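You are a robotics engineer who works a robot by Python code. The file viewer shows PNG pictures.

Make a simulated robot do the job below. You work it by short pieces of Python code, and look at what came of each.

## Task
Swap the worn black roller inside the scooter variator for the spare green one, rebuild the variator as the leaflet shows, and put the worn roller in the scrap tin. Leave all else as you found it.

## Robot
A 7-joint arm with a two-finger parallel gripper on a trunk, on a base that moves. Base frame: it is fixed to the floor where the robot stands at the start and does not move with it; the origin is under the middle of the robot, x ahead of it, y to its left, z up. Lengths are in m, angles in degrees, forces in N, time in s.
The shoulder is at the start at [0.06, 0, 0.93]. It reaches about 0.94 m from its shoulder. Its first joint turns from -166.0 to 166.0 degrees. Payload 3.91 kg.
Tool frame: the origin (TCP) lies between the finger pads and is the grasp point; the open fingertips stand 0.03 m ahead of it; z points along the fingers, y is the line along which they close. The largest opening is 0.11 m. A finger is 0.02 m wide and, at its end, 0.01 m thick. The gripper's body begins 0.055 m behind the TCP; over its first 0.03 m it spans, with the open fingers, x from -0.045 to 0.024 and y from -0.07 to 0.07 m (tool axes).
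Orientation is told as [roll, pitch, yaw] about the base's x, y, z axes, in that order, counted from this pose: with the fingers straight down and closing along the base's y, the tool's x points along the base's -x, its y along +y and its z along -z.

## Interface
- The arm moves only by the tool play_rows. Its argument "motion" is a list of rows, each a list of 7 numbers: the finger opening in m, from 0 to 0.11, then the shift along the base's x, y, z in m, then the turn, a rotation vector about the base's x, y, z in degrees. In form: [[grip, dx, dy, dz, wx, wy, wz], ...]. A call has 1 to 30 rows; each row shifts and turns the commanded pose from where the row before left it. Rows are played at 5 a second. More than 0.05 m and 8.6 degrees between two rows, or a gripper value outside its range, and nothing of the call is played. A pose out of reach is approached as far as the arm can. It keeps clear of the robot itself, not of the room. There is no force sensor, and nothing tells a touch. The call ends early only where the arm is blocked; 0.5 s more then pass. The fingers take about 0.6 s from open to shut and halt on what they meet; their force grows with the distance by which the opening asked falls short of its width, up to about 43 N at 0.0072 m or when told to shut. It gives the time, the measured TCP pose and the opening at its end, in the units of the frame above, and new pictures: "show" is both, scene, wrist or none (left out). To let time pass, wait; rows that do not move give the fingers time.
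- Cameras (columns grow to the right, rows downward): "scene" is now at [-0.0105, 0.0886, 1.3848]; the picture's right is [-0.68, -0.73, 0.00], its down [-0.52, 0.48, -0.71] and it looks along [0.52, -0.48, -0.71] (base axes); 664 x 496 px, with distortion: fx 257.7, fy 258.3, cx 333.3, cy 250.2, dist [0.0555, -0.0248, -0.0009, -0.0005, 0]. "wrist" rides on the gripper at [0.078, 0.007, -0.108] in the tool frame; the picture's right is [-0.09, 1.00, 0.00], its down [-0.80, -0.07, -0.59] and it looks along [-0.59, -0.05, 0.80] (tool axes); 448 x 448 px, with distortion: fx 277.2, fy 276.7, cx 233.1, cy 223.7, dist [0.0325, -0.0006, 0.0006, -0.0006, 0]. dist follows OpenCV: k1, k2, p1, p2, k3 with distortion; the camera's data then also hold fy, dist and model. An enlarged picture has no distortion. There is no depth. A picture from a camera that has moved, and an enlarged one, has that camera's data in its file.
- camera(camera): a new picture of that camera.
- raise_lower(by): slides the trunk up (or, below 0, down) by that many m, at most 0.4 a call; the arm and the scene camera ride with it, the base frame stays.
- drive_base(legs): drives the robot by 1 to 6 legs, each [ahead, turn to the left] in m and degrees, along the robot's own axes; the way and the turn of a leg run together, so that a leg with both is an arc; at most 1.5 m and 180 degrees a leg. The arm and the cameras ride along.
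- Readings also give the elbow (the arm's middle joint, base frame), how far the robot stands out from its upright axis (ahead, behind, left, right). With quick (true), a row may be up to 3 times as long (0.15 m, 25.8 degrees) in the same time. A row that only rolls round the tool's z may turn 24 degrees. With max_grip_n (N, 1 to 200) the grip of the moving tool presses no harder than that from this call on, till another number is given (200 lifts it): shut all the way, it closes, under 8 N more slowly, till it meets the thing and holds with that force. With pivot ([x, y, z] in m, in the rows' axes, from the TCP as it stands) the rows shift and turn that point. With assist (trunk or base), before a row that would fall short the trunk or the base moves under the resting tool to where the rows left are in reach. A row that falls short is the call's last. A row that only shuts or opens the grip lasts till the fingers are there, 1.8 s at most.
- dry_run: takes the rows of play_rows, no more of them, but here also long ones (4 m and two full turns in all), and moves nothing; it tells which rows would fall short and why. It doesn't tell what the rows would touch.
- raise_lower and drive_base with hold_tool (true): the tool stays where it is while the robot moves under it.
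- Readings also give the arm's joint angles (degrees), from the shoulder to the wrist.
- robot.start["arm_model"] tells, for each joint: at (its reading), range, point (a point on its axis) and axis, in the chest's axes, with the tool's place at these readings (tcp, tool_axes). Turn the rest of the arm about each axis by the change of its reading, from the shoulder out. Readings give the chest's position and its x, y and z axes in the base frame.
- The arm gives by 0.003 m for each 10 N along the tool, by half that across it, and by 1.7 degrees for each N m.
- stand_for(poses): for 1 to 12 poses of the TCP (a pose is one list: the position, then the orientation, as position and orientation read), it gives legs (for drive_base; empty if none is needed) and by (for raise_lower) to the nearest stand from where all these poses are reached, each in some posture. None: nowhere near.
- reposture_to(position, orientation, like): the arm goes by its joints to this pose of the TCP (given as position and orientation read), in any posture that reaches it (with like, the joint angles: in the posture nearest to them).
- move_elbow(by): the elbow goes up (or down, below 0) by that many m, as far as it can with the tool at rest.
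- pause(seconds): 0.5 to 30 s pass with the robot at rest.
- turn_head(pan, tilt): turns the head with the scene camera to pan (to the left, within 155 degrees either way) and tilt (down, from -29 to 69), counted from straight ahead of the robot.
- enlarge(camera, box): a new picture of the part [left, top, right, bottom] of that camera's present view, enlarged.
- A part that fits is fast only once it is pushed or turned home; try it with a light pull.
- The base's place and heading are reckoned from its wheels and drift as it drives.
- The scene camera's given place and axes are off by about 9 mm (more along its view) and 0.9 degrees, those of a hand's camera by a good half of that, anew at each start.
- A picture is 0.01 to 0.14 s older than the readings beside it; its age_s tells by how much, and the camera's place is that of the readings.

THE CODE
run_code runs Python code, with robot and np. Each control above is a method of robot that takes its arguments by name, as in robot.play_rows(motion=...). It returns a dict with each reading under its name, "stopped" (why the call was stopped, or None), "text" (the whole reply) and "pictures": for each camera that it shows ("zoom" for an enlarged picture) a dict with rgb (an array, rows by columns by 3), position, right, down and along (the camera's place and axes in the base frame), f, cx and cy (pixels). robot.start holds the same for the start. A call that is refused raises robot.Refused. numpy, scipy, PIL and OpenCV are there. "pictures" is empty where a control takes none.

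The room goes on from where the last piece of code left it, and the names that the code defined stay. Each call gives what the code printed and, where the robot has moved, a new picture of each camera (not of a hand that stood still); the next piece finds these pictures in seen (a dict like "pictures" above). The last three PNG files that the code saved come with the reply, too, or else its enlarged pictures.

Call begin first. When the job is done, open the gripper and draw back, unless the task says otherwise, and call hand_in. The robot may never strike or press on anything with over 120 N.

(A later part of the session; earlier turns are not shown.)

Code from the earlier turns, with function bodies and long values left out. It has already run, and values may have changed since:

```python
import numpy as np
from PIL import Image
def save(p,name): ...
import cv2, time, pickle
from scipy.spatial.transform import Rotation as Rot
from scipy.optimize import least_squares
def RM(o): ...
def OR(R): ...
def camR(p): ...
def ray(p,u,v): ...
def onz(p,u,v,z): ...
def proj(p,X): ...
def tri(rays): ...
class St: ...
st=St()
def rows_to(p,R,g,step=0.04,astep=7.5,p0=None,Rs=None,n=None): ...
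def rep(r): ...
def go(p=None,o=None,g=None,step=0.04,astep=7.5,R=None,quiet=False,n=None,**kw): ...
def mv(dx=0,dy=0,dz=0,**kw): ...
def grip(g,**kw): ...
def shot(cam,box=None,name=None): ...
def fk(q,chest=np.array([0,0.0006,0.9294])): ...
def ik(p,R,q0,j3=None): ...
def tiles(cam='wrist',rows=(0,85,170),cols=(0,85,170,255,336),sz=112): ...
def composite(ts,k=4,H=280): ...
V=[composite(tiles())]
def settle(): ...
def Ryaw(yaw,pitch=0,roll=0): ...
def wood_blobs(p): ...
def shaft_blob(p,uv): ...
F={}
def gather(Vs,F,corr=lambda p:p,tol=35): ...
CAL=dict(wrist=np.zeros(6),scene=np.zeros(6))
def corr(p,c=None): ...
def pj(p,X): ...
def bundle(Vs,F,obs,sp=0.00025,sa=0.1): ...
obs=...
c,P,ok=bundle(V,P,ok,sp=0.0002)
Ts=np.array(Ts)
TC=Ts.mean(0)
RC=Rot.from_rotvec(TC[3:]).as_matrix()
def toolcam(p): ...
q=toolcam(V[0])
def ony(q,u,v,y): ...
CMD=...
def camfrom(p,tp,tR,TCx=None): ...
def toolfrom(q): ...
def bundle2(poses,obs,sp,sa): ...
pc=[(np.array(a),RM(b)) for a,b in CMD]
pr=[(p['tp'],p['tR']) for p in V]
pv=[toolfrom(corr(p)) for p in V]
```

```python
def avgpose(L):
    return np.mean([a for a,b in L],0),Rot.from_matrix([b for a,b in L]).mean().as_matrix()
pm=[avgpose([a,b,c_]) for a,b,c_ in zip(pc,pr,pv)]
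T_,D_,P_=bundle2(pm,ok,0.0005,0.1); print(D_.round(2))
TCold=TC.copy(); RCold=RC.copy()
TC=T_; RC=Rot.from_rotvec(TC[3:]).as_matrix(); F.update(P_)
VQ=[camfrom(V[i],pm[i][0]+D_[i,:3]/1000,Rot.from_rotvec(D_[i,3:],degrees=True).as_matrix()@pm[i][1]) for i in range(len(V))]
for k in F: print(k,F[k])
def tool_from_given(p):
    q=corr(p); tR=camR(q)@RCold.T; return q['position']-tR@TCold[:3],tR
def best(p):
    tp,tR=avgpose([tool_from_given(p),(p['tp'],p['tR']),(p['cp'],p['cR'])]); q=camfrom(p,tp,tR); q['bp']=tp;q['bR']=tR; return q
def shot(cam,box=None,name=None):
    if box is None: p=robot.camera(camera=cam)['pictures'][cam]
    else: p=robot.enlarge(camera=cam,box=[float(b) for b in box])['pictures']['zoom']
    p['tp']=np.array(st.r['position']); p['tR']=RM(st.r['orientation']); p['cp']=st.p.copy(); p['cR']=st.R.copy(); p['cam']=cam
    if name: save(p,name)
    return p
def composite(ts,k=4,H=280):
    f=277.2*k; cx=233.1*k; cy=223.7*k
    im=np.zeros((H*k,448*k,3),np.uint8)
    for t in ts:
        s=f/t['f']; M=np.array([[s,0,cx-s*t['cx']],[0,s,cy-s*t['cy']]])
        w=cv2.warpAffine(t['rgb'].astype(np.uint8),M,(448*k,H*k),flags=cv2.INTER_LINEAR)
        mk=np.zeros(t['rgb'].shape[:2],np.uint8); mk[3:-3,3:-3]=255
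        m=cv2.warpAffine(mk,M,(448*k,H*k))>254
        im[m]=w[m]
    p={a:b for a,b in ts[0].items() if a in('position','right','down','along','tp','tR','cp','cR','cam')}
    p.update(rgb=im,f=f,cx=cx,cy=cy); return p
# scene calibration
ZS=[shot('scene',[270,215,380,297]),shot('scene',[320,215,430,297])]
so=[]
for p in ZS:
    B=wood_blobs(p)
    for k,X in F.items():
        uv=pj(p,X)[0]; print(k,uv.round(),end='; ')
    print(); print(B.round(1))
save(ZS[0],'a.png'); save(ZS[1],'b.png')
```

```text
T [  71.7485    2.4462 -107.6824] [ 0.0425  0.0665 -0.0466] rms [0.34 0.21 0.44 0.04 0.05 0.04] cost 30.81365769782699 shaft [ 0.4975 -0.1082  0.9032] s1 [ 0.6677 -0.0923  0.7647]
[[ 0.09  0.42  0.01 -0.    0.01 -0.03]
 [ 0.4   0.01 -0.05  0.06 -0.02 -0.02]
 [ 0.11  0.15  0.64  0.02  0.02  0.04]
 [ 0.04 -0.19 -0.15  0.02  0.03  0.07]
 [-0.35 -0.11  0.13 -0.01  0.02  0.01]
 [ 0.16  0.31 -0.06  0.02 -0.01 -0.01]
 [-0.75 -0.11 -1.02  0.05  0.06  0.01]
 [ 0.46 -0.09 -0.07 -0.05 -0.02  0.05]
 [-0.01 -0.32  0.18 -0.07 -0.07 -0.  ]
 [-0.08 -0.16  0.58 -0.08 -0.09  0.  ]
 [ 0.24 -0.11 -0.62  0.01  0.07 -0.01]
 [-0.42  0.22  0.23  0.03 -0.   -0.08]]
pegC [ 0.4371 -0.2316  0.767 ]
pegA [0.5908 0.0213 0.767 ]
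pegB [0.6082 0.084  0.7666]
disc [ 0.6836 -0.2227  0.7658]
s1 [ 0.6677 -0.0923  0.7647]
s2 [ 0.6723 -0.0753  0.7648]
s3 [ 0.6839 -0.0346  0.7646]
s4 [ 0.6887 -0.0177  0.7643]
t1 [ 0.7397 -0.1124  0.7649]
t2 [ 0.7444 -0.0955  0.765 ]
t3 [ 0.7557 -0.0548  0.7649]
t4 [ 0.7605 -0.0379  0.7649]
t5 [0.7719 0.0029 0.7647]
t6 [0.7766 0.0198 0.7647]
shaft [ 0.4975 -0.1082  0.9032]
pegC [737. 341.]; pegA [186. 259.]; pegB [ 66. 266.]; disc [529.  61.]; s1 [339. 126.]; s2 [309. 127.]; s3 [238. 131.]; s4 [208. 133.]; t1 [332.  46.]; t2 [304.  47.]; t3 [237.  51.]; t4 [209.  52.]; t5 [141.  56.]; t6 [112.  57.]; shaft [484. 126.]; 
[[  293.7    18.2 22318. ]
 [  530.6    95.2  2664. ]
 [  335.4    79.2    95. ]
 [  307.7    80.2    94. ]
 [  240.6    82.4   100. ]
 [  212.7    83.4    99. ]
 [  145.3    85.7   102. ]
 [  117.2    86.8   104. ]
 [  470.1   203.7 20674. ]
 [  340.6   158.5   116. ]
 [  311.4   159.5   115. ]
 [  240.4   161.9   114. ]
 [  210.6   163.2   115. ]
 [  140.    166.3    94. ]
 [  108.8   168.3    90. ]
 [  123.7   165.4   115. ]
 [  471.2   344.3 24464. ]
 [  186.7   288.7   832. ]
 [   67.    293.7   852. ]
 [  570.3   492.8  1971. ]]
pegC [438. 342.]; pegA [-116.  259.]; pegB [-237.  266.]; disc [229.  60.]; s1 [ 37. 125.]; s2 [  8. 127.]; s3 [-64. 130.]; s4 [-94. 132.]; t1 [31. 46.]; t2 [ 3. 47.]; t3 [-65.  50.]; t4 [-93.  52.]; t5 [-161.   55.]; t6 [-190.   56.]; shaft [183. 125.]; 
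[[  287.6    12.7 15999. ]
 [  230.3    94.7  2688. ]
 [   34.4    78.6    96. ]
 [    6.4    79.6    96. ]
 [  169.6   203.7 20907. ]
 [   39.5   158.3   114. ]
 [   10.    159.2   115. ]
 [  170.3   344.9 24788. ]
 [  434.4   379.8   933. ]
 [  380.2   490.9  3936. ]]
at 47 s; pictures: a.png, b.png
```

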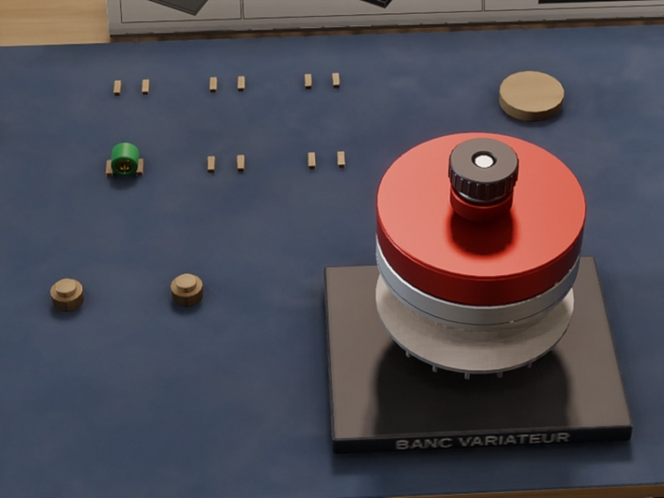

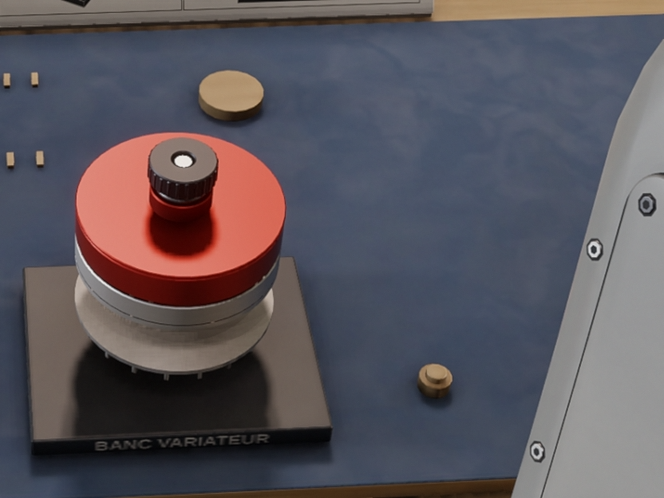

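```python
so=[(0,'disc',530.6,95.2),(0,'t1',335.4,79.2),(0,'t2',307.7,80.2),(0,'t3',240.6,82.4),(0,'t4',212.7,83.4),(0,'t5',145.3,85.7),(0,'t6',117.2,86.8),(0,'s1',340.6,158.5),(0,'s2',311.4,159.5),(0,'s3',240.4,161.9),(0,'s4',210.6,163.2),(0,'pegA',186.7,290),(0,'pegB',67,295),(0,'shaft',484.3,161),(1,'pegC',434.4,381),(1,'disc',230.3,94.7),(1,'shaft',183,161)]
def f(c): return np.r_[np.concatenate([(pj(corr(ZS[i],c),F[k])[0]-[u,v])/0.7 for i,k,u,v in so]),c[:3]/0.008,c[3:]/0.015]
s=least_squares(f,np.zeros(6),x_scale=0.001); CAL['scene']=s.x; print(s.x[:3]*1000,np.degrees(s.x[3:]),s.fun.round(1))
C0=F['shaft'][:2].copy()
def circ(c,z,r,n=90):
    a=np.linspace(0,2*np.pi,n); return np.c_[c[0]+r*np.cos(a),c[1]+r*np.sin(a),np.full(n,z)]
def draw(q,curves,name,scale=1,crop=None,cols=[(0,255,0),(0,255,255),(255,255,0),(255,0,255),(255,128,0),(255,255,255)]):
    im=q['rgb'].astype(np.uint8); o=np.zeros(2)
    if crop: im=im[crop[1]:crop[3],crop[0]:crop[2]]; o=np.array(crop[:2])
    im=cv2.resize(im,None,fx=scale,fy=scale,interpolation=cv2.INTER_CUBIC).copy()
    for i,cv_ in enumerate(curves):
        uv=(pj(q,cv_)-o+0.5)*scale-0.5
        for a in uv:
            if np.abs(a).max()<5000: cv2.circle(im,(int(round(a[0]*16)),int(round(a[1]*16))),14,cols[i%len(cols)],-1,cv2.LINE_AA,4)
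    if name: Image.fromarray(im).save(name)
    return im
# side look: camera nearly level with the nut
go([0.50,-0.108,0.97],[0,0,-16])
go([0.475,-0.10,0.955],[0,-35,-16]); rep(settle())
W1=best(composite(tiles())); save(W1,'a.png')
```

```text
[ 2.4703 -2.7314 -4.2616] [ 1.0313 -0.181  -0.7761] [ 0.8  0.9 -0.  -0.1 -0.1 -0.5 -0.  -0.  -0.1 -0.1 -0.3  0.2 -0.4 -0.   0.1 -0.2 -0.1 -0.2 -0.2  0.2  0.1  0.4  0.  -0.9 -0.5 -0.2 -0.4  0.9  0.5
 -1.7  0.4  0.8  0.3  0.5  0.3 -0.3 -0.5  1.2 -0.2 -0.9]
t 47.7 pos [0.5002, -0.1081, 0.9684] ori [0.1, 0.0, -15.9] open 0.1096 err(mm) [ 0.2 -0.1 -1.6] stopped None J [59.4, 20.3, 56.6, 102.8, -18.2, 66.8, 18.8]
t 49.3 pos [0.4748, -0.0995, 0.9544] ori [0.1, -34.8, -15.8] open 0.1096 err(mm) [-0.2  0.5 -0.6] stopped None J [69.7, -6.7, 53.8, 132.3, 15.8, 17.4, -12.2]
t 49.8 pos [0.4751, -0.0995, 0.9541] ori [0.1, -34.9, -15.8] open 0.1096 err(mm) [ 0.1  0.5 -0.9] stopped None J [69.9, -6.7, 54.0, 132.3, 15.5, 17.3, -11.8]
at 50 s; pictures: scene, wrist, a.png
```

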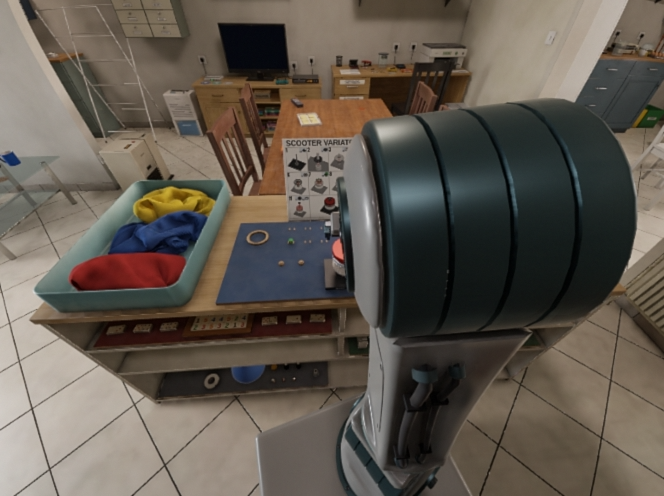

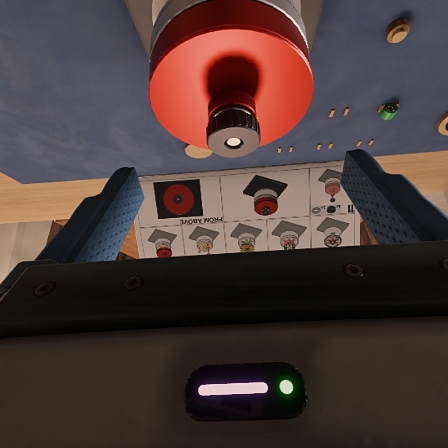

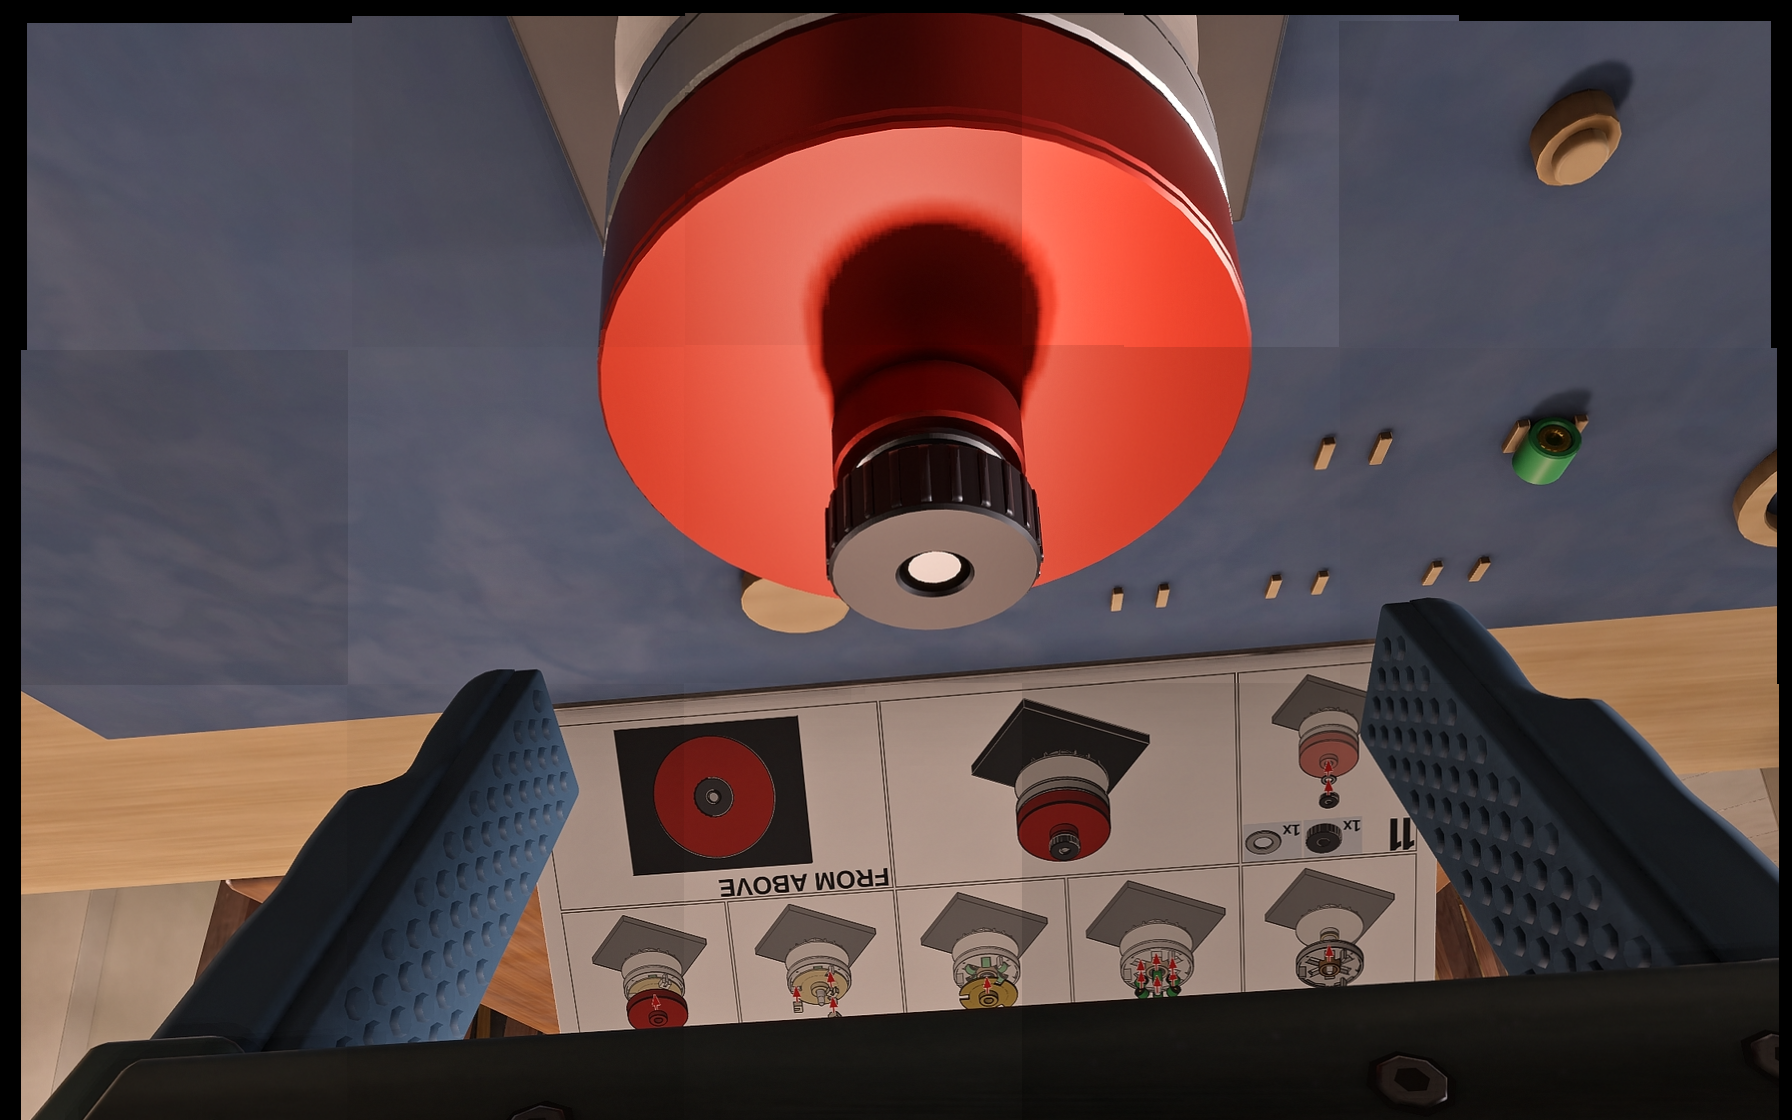

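```python
def resect(q,pts,sp=0.0006,sa=0.1,sig=0.7):
    def mk(x):
        tp=q['bp']+x[:3]; tR=Rot.from_rotvec(x[3:]).as_matrix()@q['bR']; r=camfrom(q,tp,tR); r['bp']=tp;r['bR']=tR; return r
    def f(x):
        r=mk(x); return np.r_[np.concatenate([(pj(r,X)[0]-uv)/sig for X,uv in pts]),x[:3]/sp,x[3:]/np.radians(sa)]
    s=least_squares(f,np.zeros(6),x_scale=0.001,loss='soft_l1',f_scale=2); print('resect',(s.x[:3]*1000).round(2),np.degrees(s.x[3:]).round(2),'res',np.abs(s.fun[:-6]).max().round(1)*sig)
    return mk(s.x)
def autopts(q,tol=12,keys=None):
    B=wood_blobs(q); pts=[]
    for k,X in F.items():
        if k[0] not in 'st' or k=='shaft': continue
        uv=pj(q,X)[0]; d=np.hypot(B[:,0]-uv[0],B[:,1]-uv[1]); j=d.argmin()
        if d[j]<tol: pts.append((X,B[j,:2]))
    return pts
def sil(q,u,v,c=None):
    c=C0 if c is None else c
    o,d=ray(q,u,v); t=((c-o[:2])@d[:2])/(d[:2]@d[:2]); X=o+t*d; return np.linalg.norm(X[:2]-c),X[2]
def hit(q,u,v,r,c=None,far=False):
    c=C0 if c is None else c
    o,d=ray(q,u,v); a=d[:2]@d[:2]; b=2*(o[:2]-c)@d[:2]; cc=(o[:2]-c)@(o[:2]-c)-r*r
    t=(-b+(1 if far else -1)*np.sqrt(b*b-4*a*cc))/(2*a); return o+t*d
print(pj(W1,F['shaft']))
W1=resect(W1,autopts(W1)+[(F['shaft'],np.array([934.5,567]))])
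for n,uv in dict(nutL=(826,545),nutR=(1043,540),bossL=(833,440),bossR=(1023,430),covL=(599,360),covR=(1251,340),shL=(909,567),shR=(960,566),holeL=(896,572),holeR=(974,570)).items(): print(n,sil(W1,*uv))
for n,uv,r in [('nut top',(930,508),0.0165),('nut bot',(930,440),0.0165),('washer top',(930,432),0.013),('boss top',(930,412),0.016),('boss bot',(930,360),0.016),('cover top',(930,122),0.0565),('cover bot',(930,12),0.057)]: print(n,hit(W1,*uv,r))
save(shot('wrist',[196,85,271,160]),'a.png')
```

```text
[[934.7483 568.0784]]
resect [0.11 0.02 0.14] [-0.04  0.05  0.06] res 0.27999999999999997
nutL (np.float64(0.016232476404341625), np.float64(0.8993800102812173))
nutR (np.float64(0.016552571681156977), np.float64(0.900995338463882))
bossL (np.float64(0.014761429944162567), np.float64(0.8800443102142567))
bossR (np.float64(0.01506505062913518), np.float64(0.8805762482452472))
covL (np.float64(0.04966625286788216), np.float64(0.8766330891791224))
covR (np.float64(0.04965020888367594), np.float64(0.8808920170102887))
shL (np.float64(0.003843219418895831), np.float64(0.9029686112379438))
shR (np.float64(0.003848857438713712), np.float64(0.9033620856734064))
holeL (np.float64(0.0058378716714533405), np.float64(0.9037887385330534))
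holeR (np.float64(0.005907855464030375), np.float64(0.904308747927893))
nut top [ 0.4817 -0.1033  0.9051]
nut bot [ 0.4819 -0.1028  0.8939]
washer top [ 0.4853 -0.1038  0.8895]
boss top [ 0.4824 -0.1027  0.8887]
boss bot [ 0.4826 -0.1023  0.8795]
cover top [ 0.4444 -0.0888  0.8864]
cover bot [ 0.4442 -0.0879  0.8705]
at 50 s; pictures: a.png
```

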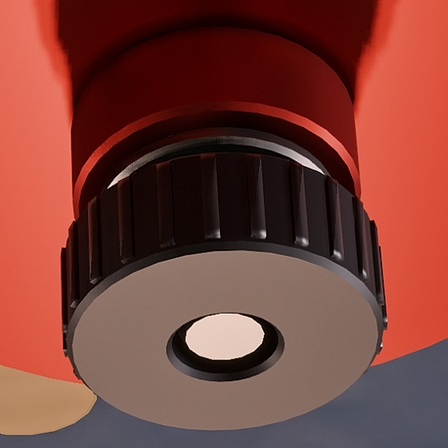

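```python
go([0.50,-0.11,1.0],[0,-35,-16])
go([0.63,-0.135,0.99],[0,-38,-16]); rep(settle())
W2=best(composite(tiles(),k=4)); Image.fromarray(W2['rgb'][::-1,::-1]).save('a.png')
```

```text
t 50.6 pos [0.4983, -0.1101, 1.0012] ori [0.1, -34.8, -15.9] open 0.1096 err(mm) [-1.7 -0.1  1.2] stopped None J [74.5, -7.2, 56.9, 123.7, 14.1, 26.1, -10.8]
t 51.8 pos [0.6311, -0.1334, 0.9917] ori [-0.1, -37.7, -15.8] open 0.1096 err(mm) [1.1 1.6 1.7] stopped None J [51.3, 20.7, 48.4, 103.3, -40.7, 29.6, 35.8]
t 52.3 pos [0.6293, -0.1345, 0.9912] ori [-0.1, -37.8, -15.8] open 0.1096 err(mm) [-0.7  0.5  1.2] stopped None J [51.4, 20.5, 48.3, 103.5, -40.7, 29.3, 35.9]
at 52 s; pictures: scene, wrist, a.png
```

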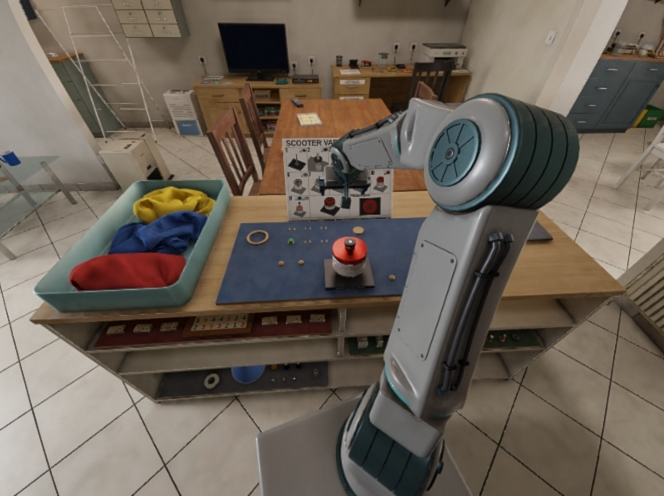

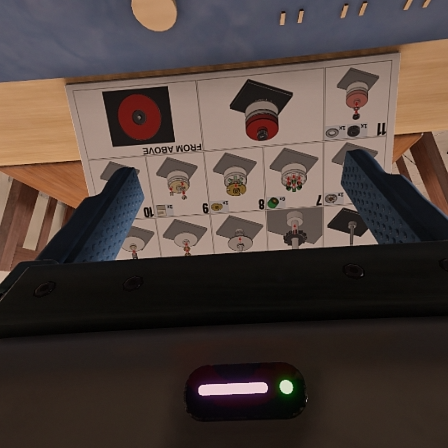

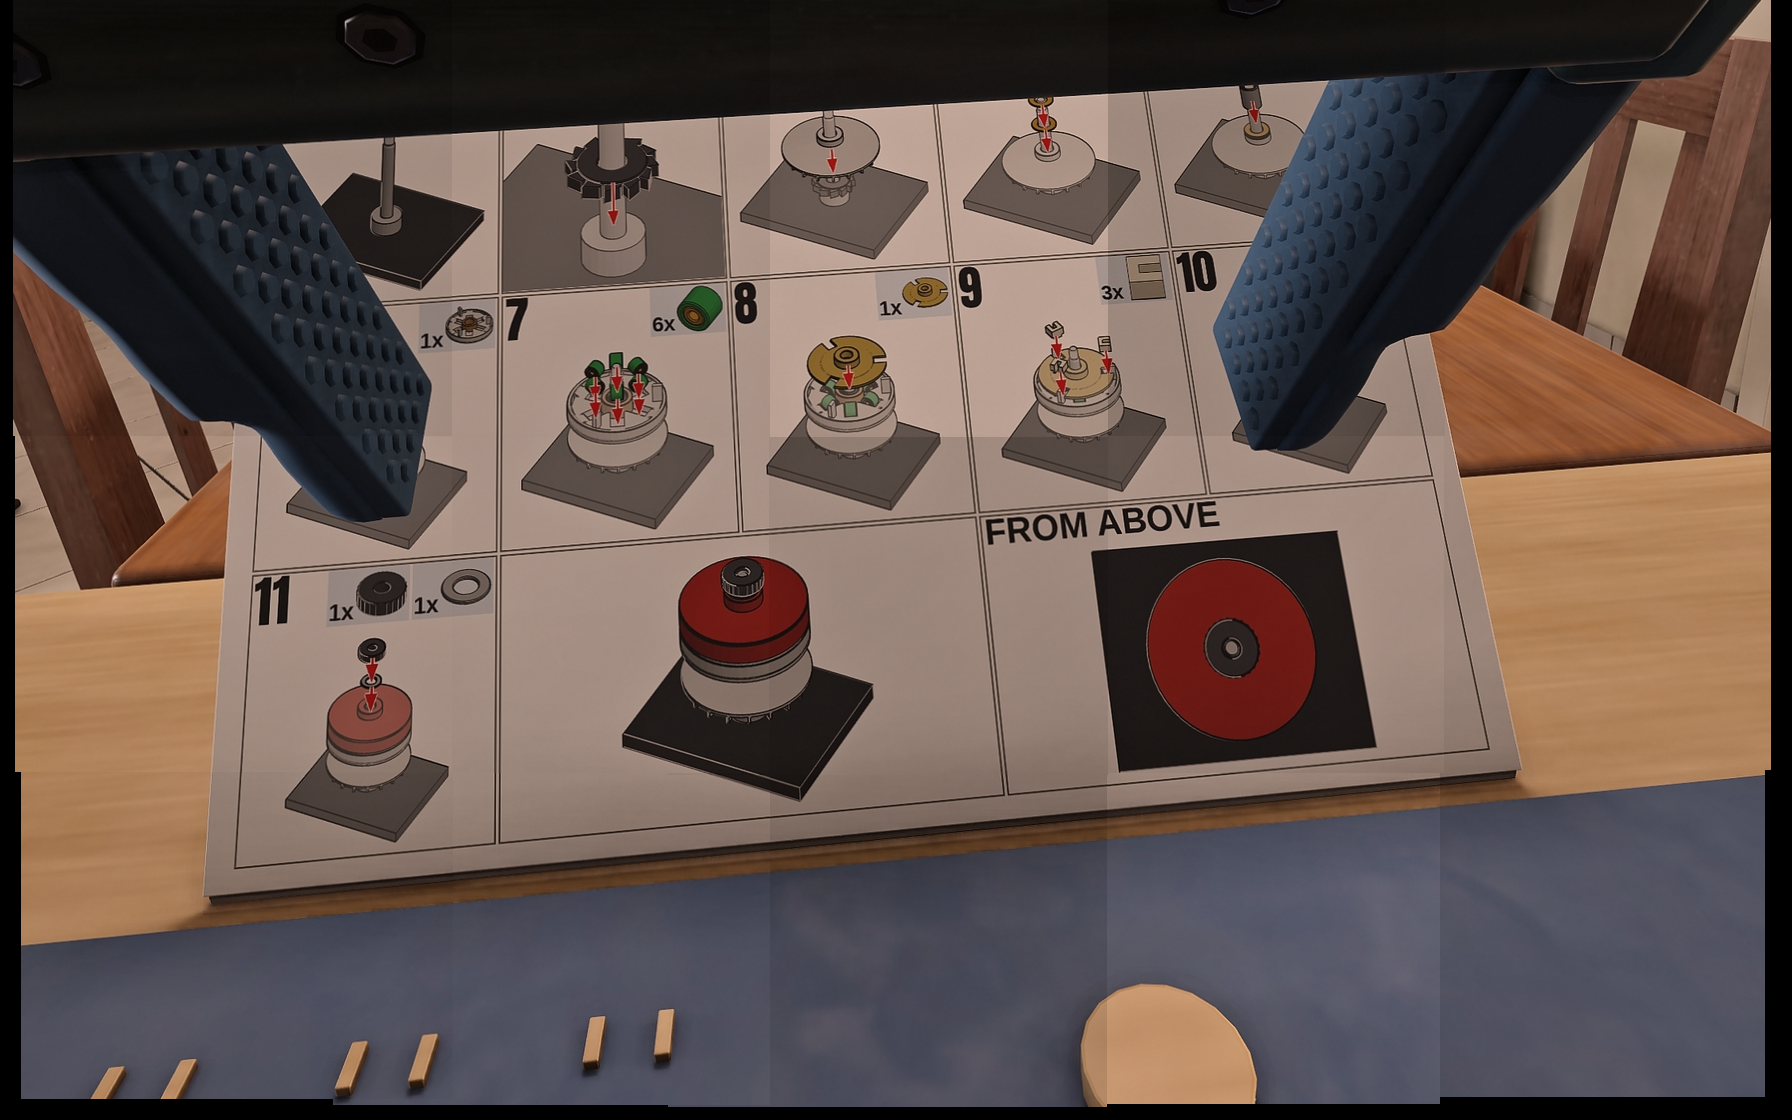

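```python
ims=[]
for b in ([150,155,210,215],[205,150,265,210],[262,148,322,208]):
    p=shot('wrist',b); ims.append(cv2.resize(p['rgb'][::-1,::-1].astype(np.uint8),None,fx=1.4,fy=1.4,interpolation=cv2.INTER_CUBIC))
Image.fromarray(np.hstack(ims[::-1])).save('a.png')
go([0.56,-0.115,1.0],[0,0,-16]); 
r=grip(0.03); settle()
W3=best(composite(tiles(rows=(85,170),cols=(130,220)))); save(dict(rgb=W3['rgb'][400:1120,520:1330]),'b.png')
p=shot('scene',[315,160,375,205],'c.png')
```

```text
t 54.0 pos [0.5607, -0.115, 0.9991] ori [0.1, -0.1, -16.0] open 0.1096 err(mm) [ 0.7  0.  -0.9] stopped None J [51.8, 29.5, 56.5, 87.0, -24.8, 76.8, 22.9]
t 54.7 pos [0.5598, -0.1167, 0.9995] ori [0.1, 0.0, -16.0] open 0.0304 err(mm) [-0.2 -1.7 -0.5] stopped None J [51.8, 29.5, 56.4, 87.0, -24.9, 76.8, 22.9]
at 55 s; pictures: scene, wrist, a.png, b.png, c.png
```

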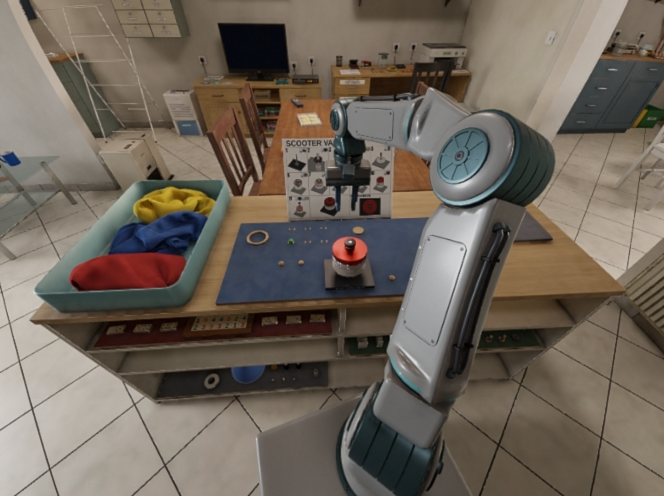

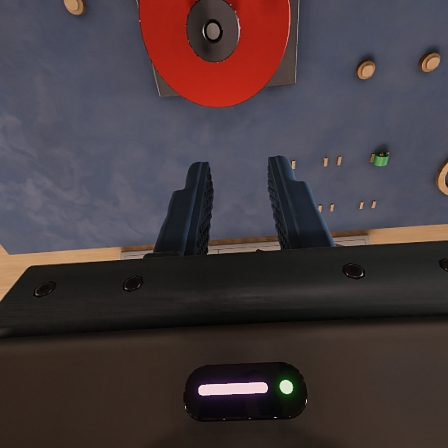

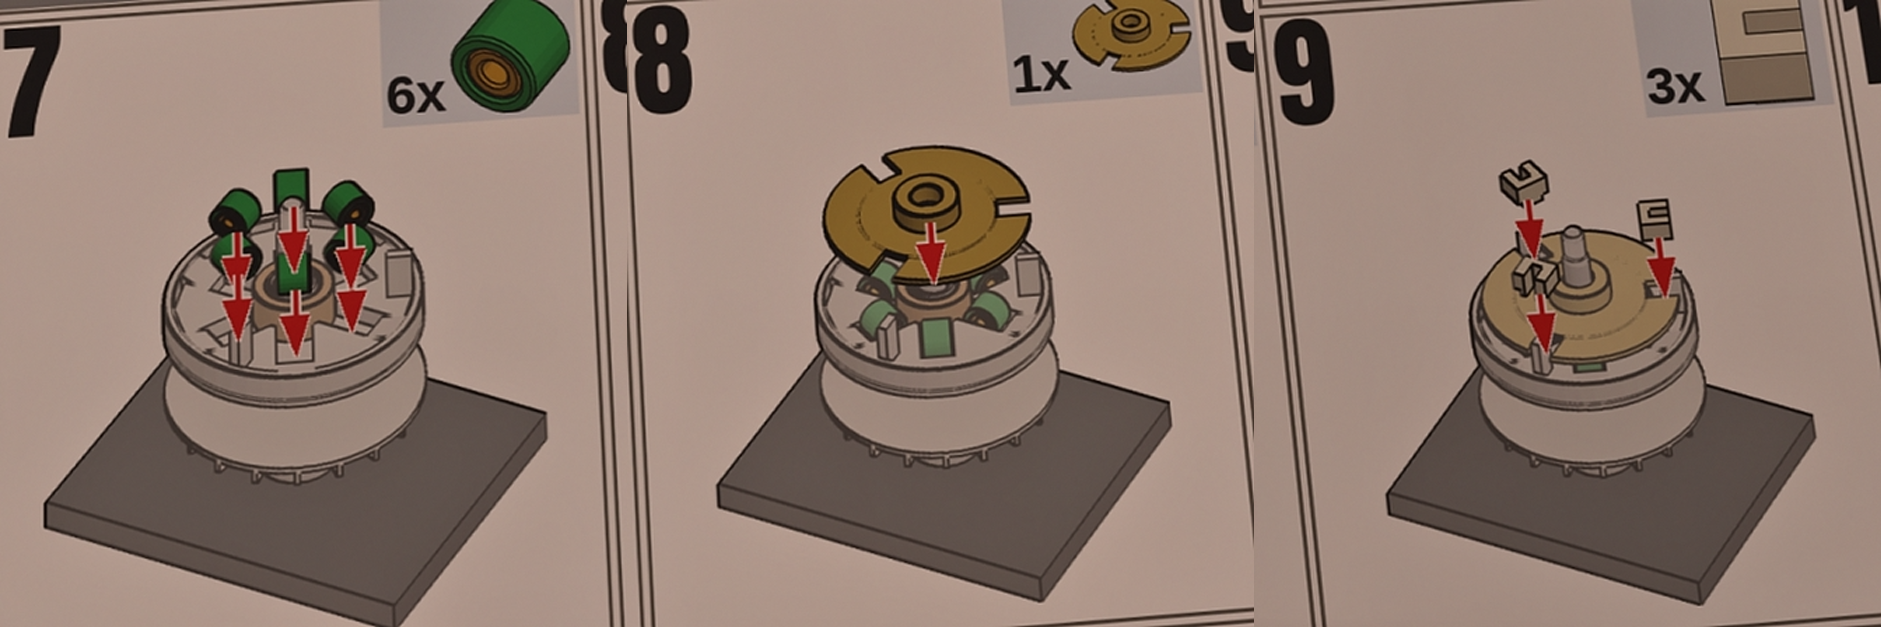

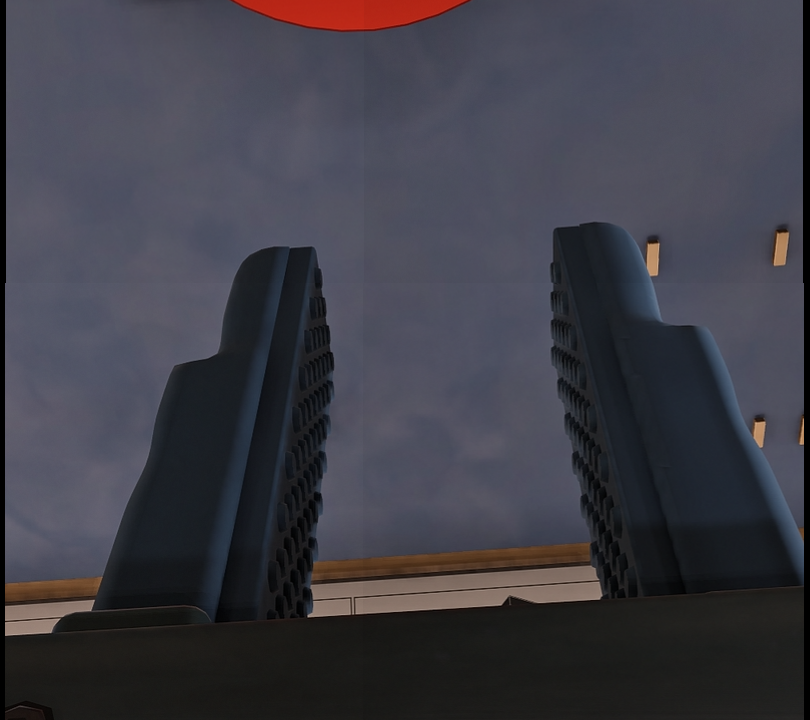

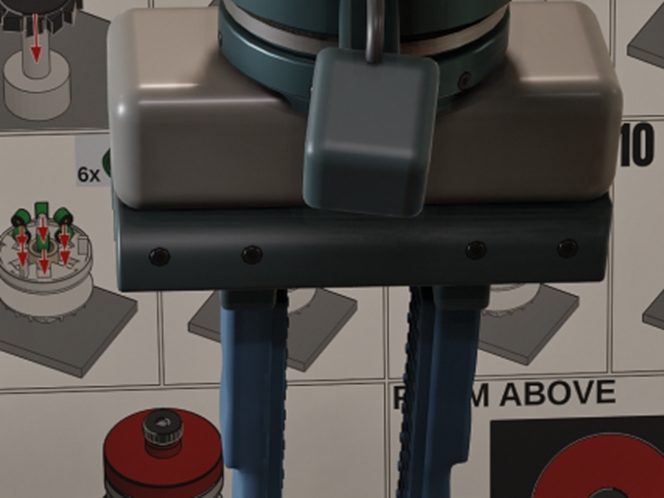

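```python
q=toolcam(W3)
for a,b,s in [((540,671),(835,648),-1),((1382,605),(1075,629),1)]:
    o1,d1=ray(q,*a);o2,d2=ray(q,*b)
    print(tri([(o1-np.array([0,s*0.0548,0]),d1),(o2-np.array([0,s*0.0152,0]),d2)]))
p=shot('scene',[322,175,372,222],'c.png')
q=corr(p); tp,tR=st.p,st.R
pts=[np.array([[x,y,z] for x in(-0.01,0.01) for y in (-0.0152,0.0152)])@tR.T+tp for z in (0.02,0.025,0.03)]
draw(q,pts,'c.png',scale=2)
```

```text
(array([ 0.0104, -0.0002,  0.0278]), [2.6961640936253644e-05, 2.6961640936252658e-05])
(array([0.0098, 0.001 , 0.029 ]), [2.3160955349885344e-05, 2.316095534987181e-05])
at 55 s; pictures: c.png
```

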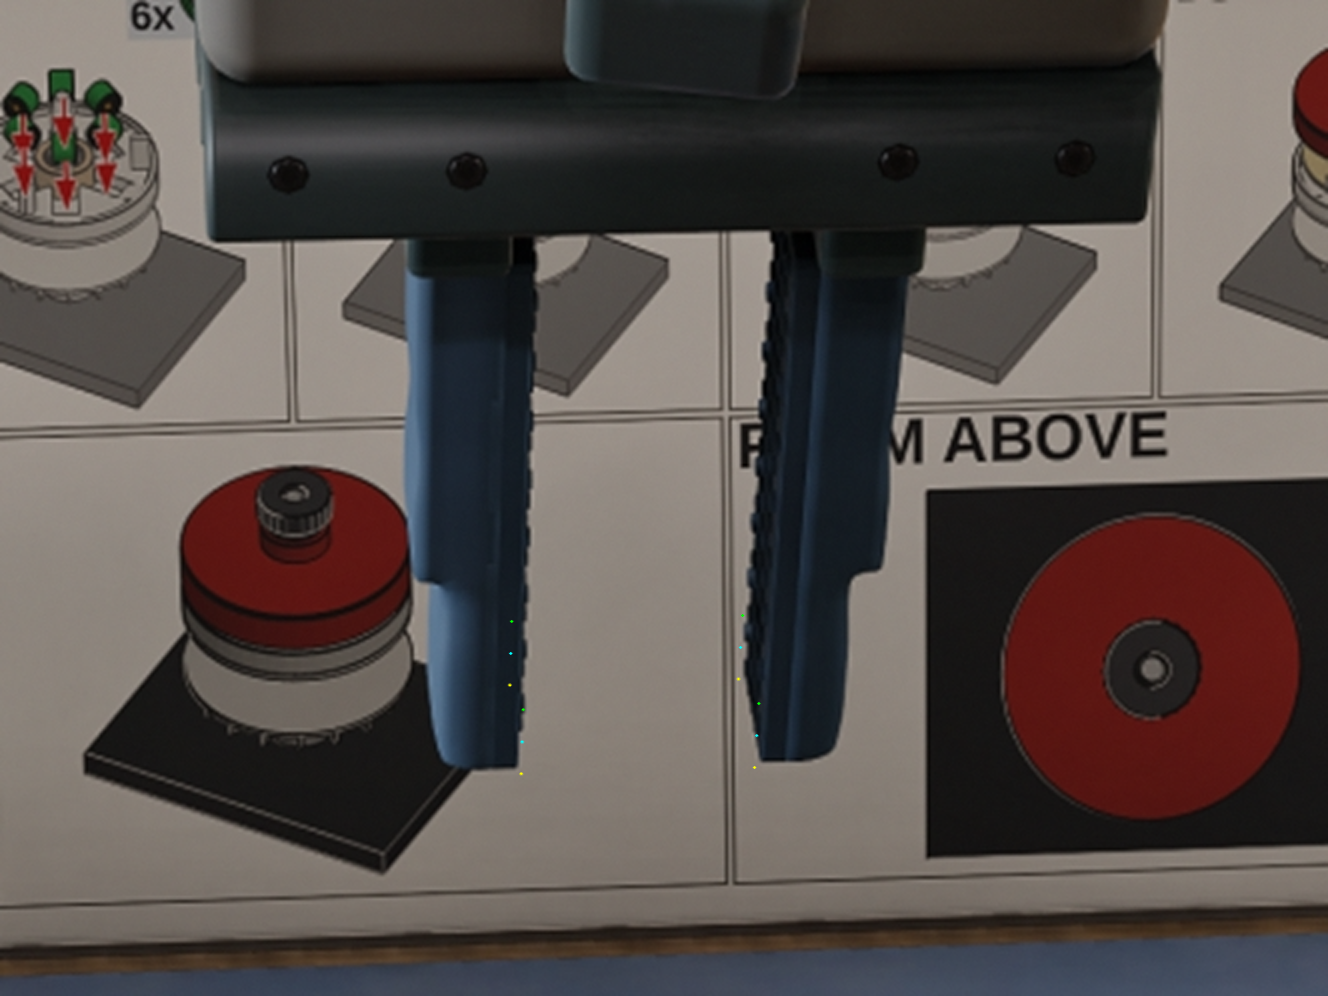

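```python
TIP=0.029
go([C0[0],C0[1],0.98],[0,0,-16],g=0.055)
go([C0[0],C0[1],0.96],[0,0,-106])
go([C0[0],C0[1],0.9218],step=0.015); rep(settle())
def wz(box=(185,110,285,210),name='a.png'):
    p=best(shot('wrist',box)); 
    if name: save(p,name)
    return p
p=wz((180,115,290,225))
draw(p,[circ(C0,0.9032,0.00385,30),circ(C0,0.9042,0.0155,60)],'a.png',2)
shot('scene',[325,222,375,260],'b.png');
```

```text
t 56.1 pos [0.4983, -0.1075, 0.9788] ori [0.1, -0.2, -16.0] open 0.0551 err(mm) [ 0.8  0.7 -1.2] stopped None J [61.9, 19.9, 59.5, 102.5, -18.4, 67.9, 19.1]
t 59.0 pos [0.4981, -0.1084, 0.9598] ori [-0.2, 0.0, -106.1] open 0.0551 err(mm) [ 0.6 -0.2 -0.2] stopped None J [47.5, 16.4, 40.3, 104.2, -11.7, 63.9, 103.1]
t 60.0 pos [0.4962, -0.1086, 0.92] ori [-0.1, 0.1, -106.2] open 0.0551 err(mm) [-1.3 -0.4 -1.8] stopped None J [46.0, 18.7, 38.7, 107.9, -13.6, 58.2, 104.5]
t 60.5 pos [0.4964, -0.108, 0.9212] ori [-0.1, 0.1, -106.1] open 0.0551 err(mm) [-1.1  0.2 -0.6] stopped None J [46.0, 18.7, 38.8, 107.9, -13.6, 58.2, 104.6]
at 60 s; pictures: scene, wrist, a.png, b.png
```

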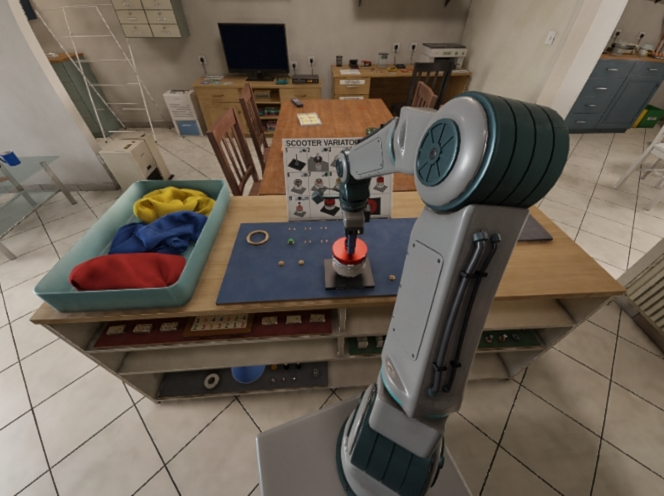

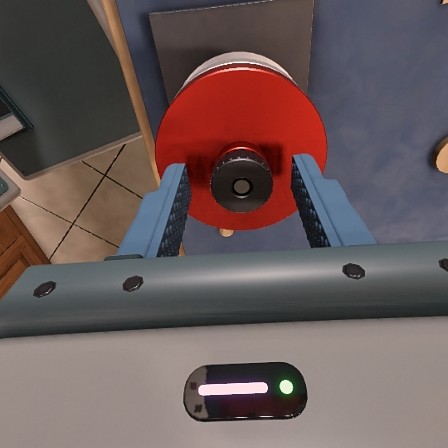

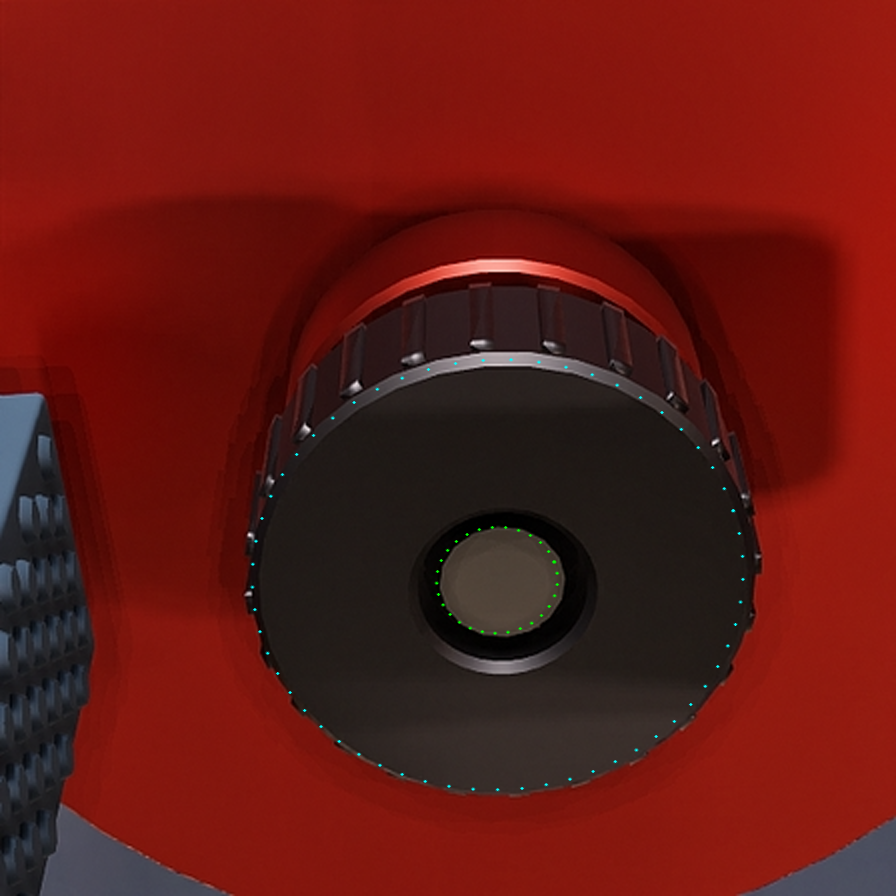

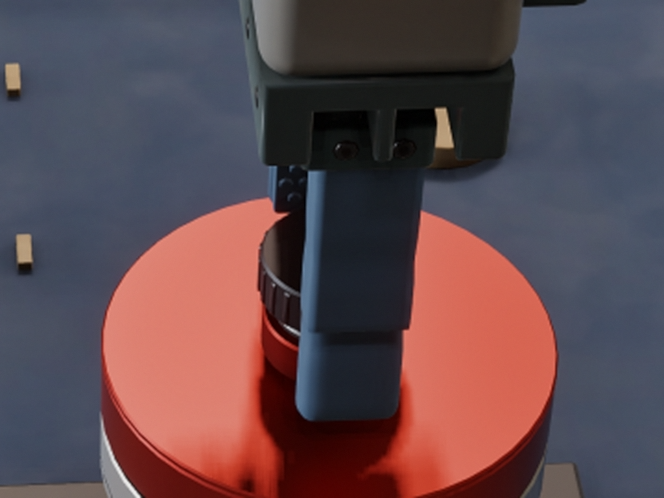

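```python
ref=shot('scene',[315,225,385,295],None)
grip(0.0,max_grip_n=45)
pa=wz((180,115,290,225),None)
go(o=[0,0,-61],astep=6); rep(settle())
pb=wz((180,115,290,225),None)
Image.fromarray(np.hstack([pa['rgb'],pb['rgb']]).astype(np.uint8)).resize((1792,896),Image.BICUBIC).save('a.png')
now=shot('scene',[315,225,385,295],None)
Image.fromarray(np.hstack([ref['rgb'],now['rgb']]).astype(np.uint8)).save('b.png')
```

```text
t 61.0 pos [0.4974, -0.1083, 0.9209] ori [0.0, 0.1, -106.1] open 0.0308 err(mm) [-0.1 -0.1 -0.9] stopped None J [46.0, 18.7, 38.7, 107.8, -13.7, 58.2, 104.6]
t 63.0 pos [0.497, -0.1083, 0.9211] ori [-0.1, 0.0, -61.2] open 0.0308 err(mm) [-0.5 -0.1 -0.7] stopped None J [54.5, 21.7, 50.1, 107.9, -19.3, 59.4, 64.8]
t 63.5 pos [0.497, -0.1083, 0.9211] ori [0.0, 0.1, -61.0] open 0.0308 err(mm) [-0.5 -0.1 -0.7] stopped None J [54.6, 21.7, 50.2, 107.9, -19.3, 59.4, 64.6]
at 64 s; pictures: scene, wrist, a.png, b.png
```

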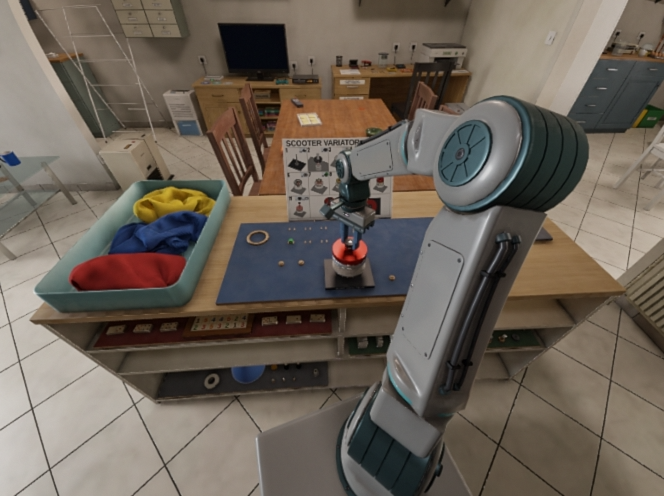

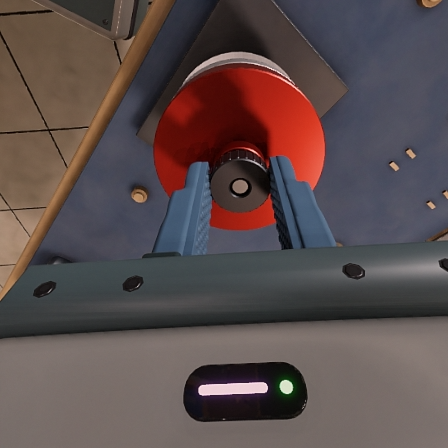

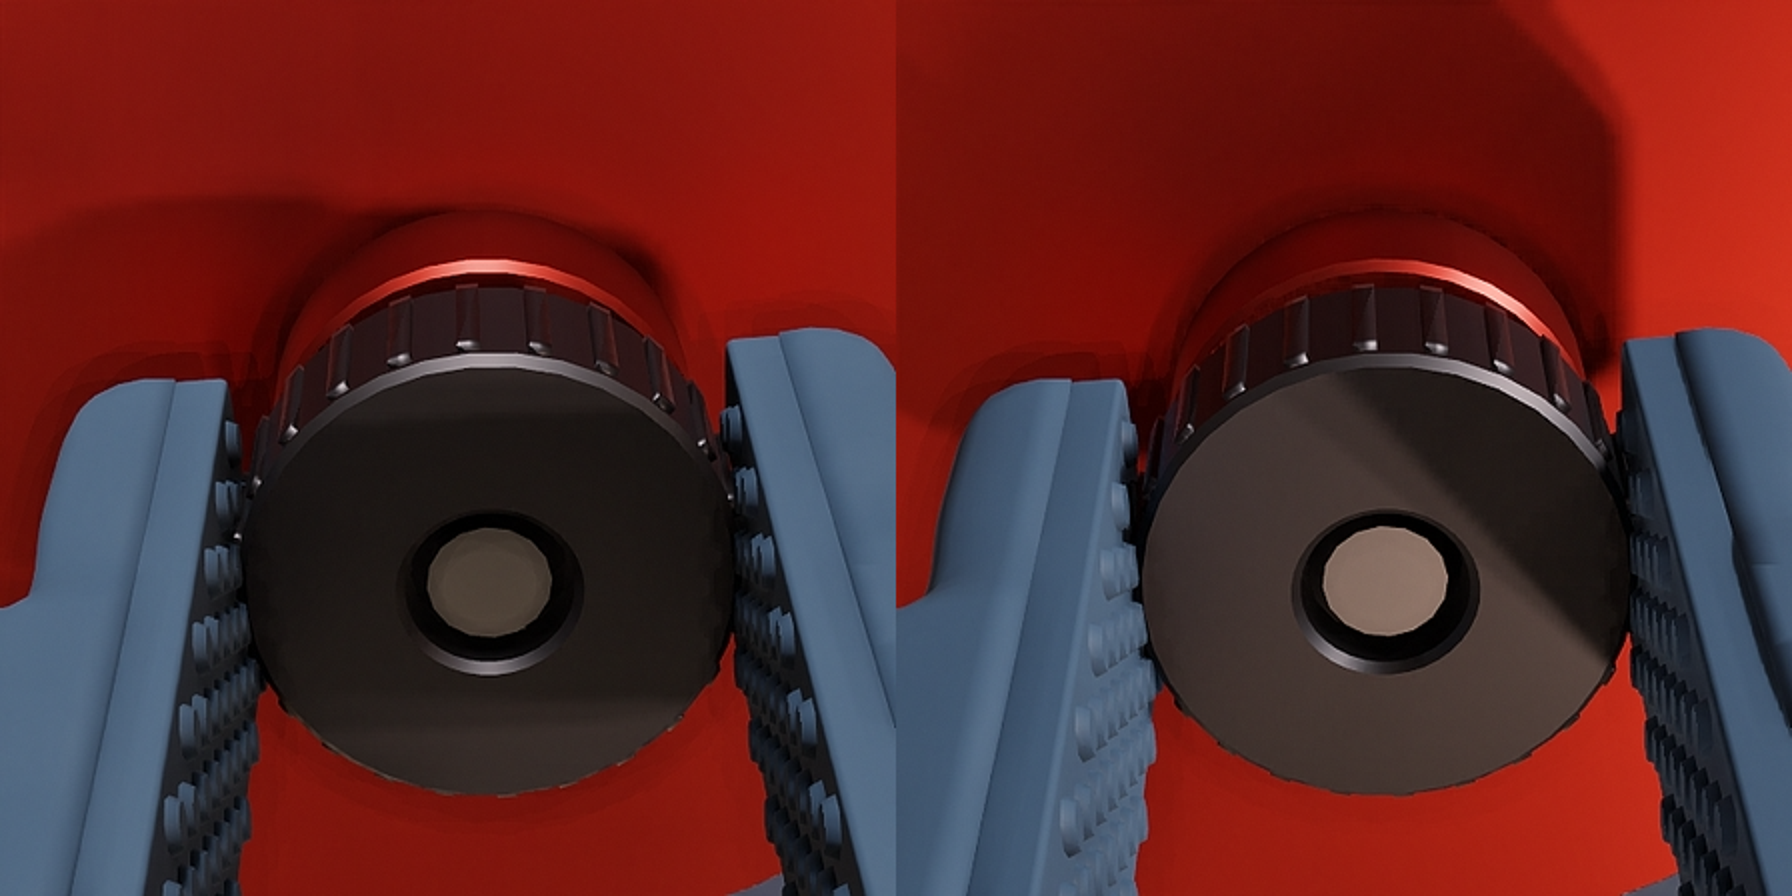

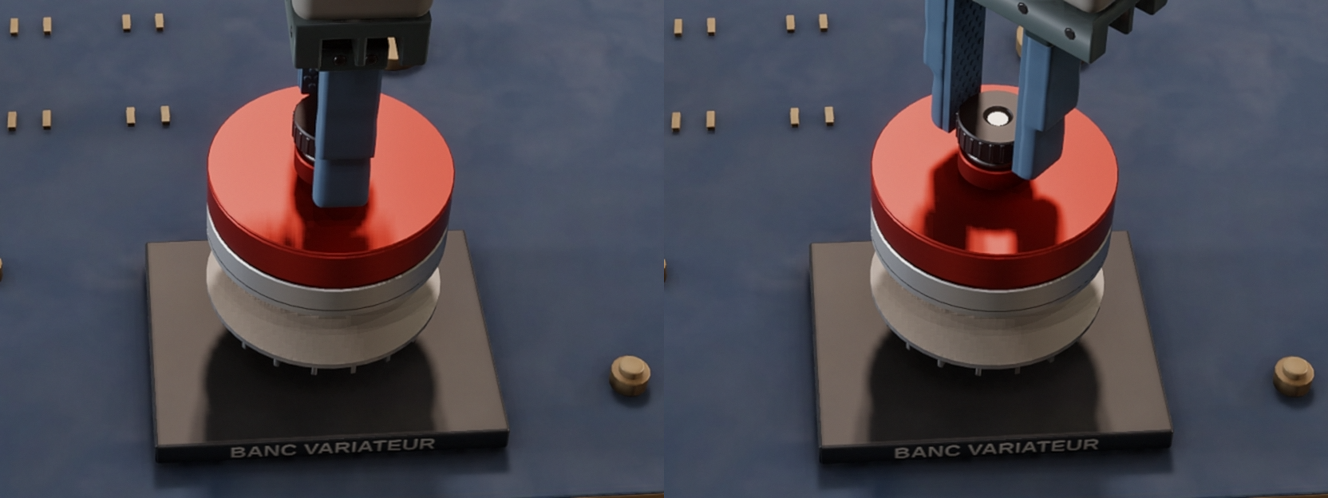

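```python
go(st.p+[0,0,0.0005],o=[0,0,36],astep=7); rep(settle())
pc_=wz((180,115,290,225),None)
Image.fromarray(np.hstack([pa['rgb'],pc_['rgb']]).astype(np.uint8)).resize((1792,896),Image.BICUBIC).save('a.png')
now=shot('scene',[315,225,385,295],None)
Image.fromarray(np.hstack([ref['rgb'],now['rgb']]).astype(np.uint8)).save('b.png')
```

```text
t 66.7 pos [0.4972, -0.1094, 0.922] ori [-0.1, 0.0, 35.9] open 0.0308 err(mm) [-0.3 -1.2 -0.3] stopped None J [68.1, 33.0, 72.7, 107.9, -34.9, 65.6, -18.3]
t 67.2 pos [0.4972, -0.1094, 0.922] ori [-0.1, 0.0, 35.9] open 0.0308 err(mm) [-0.3 -1.2 -0.3] stopped None J [68.1, 33.0, 72.7, 107.9, -34.9, 65.7, -18.4]
at 67 s; pictures: scene, wrist, a.png, b.png
```

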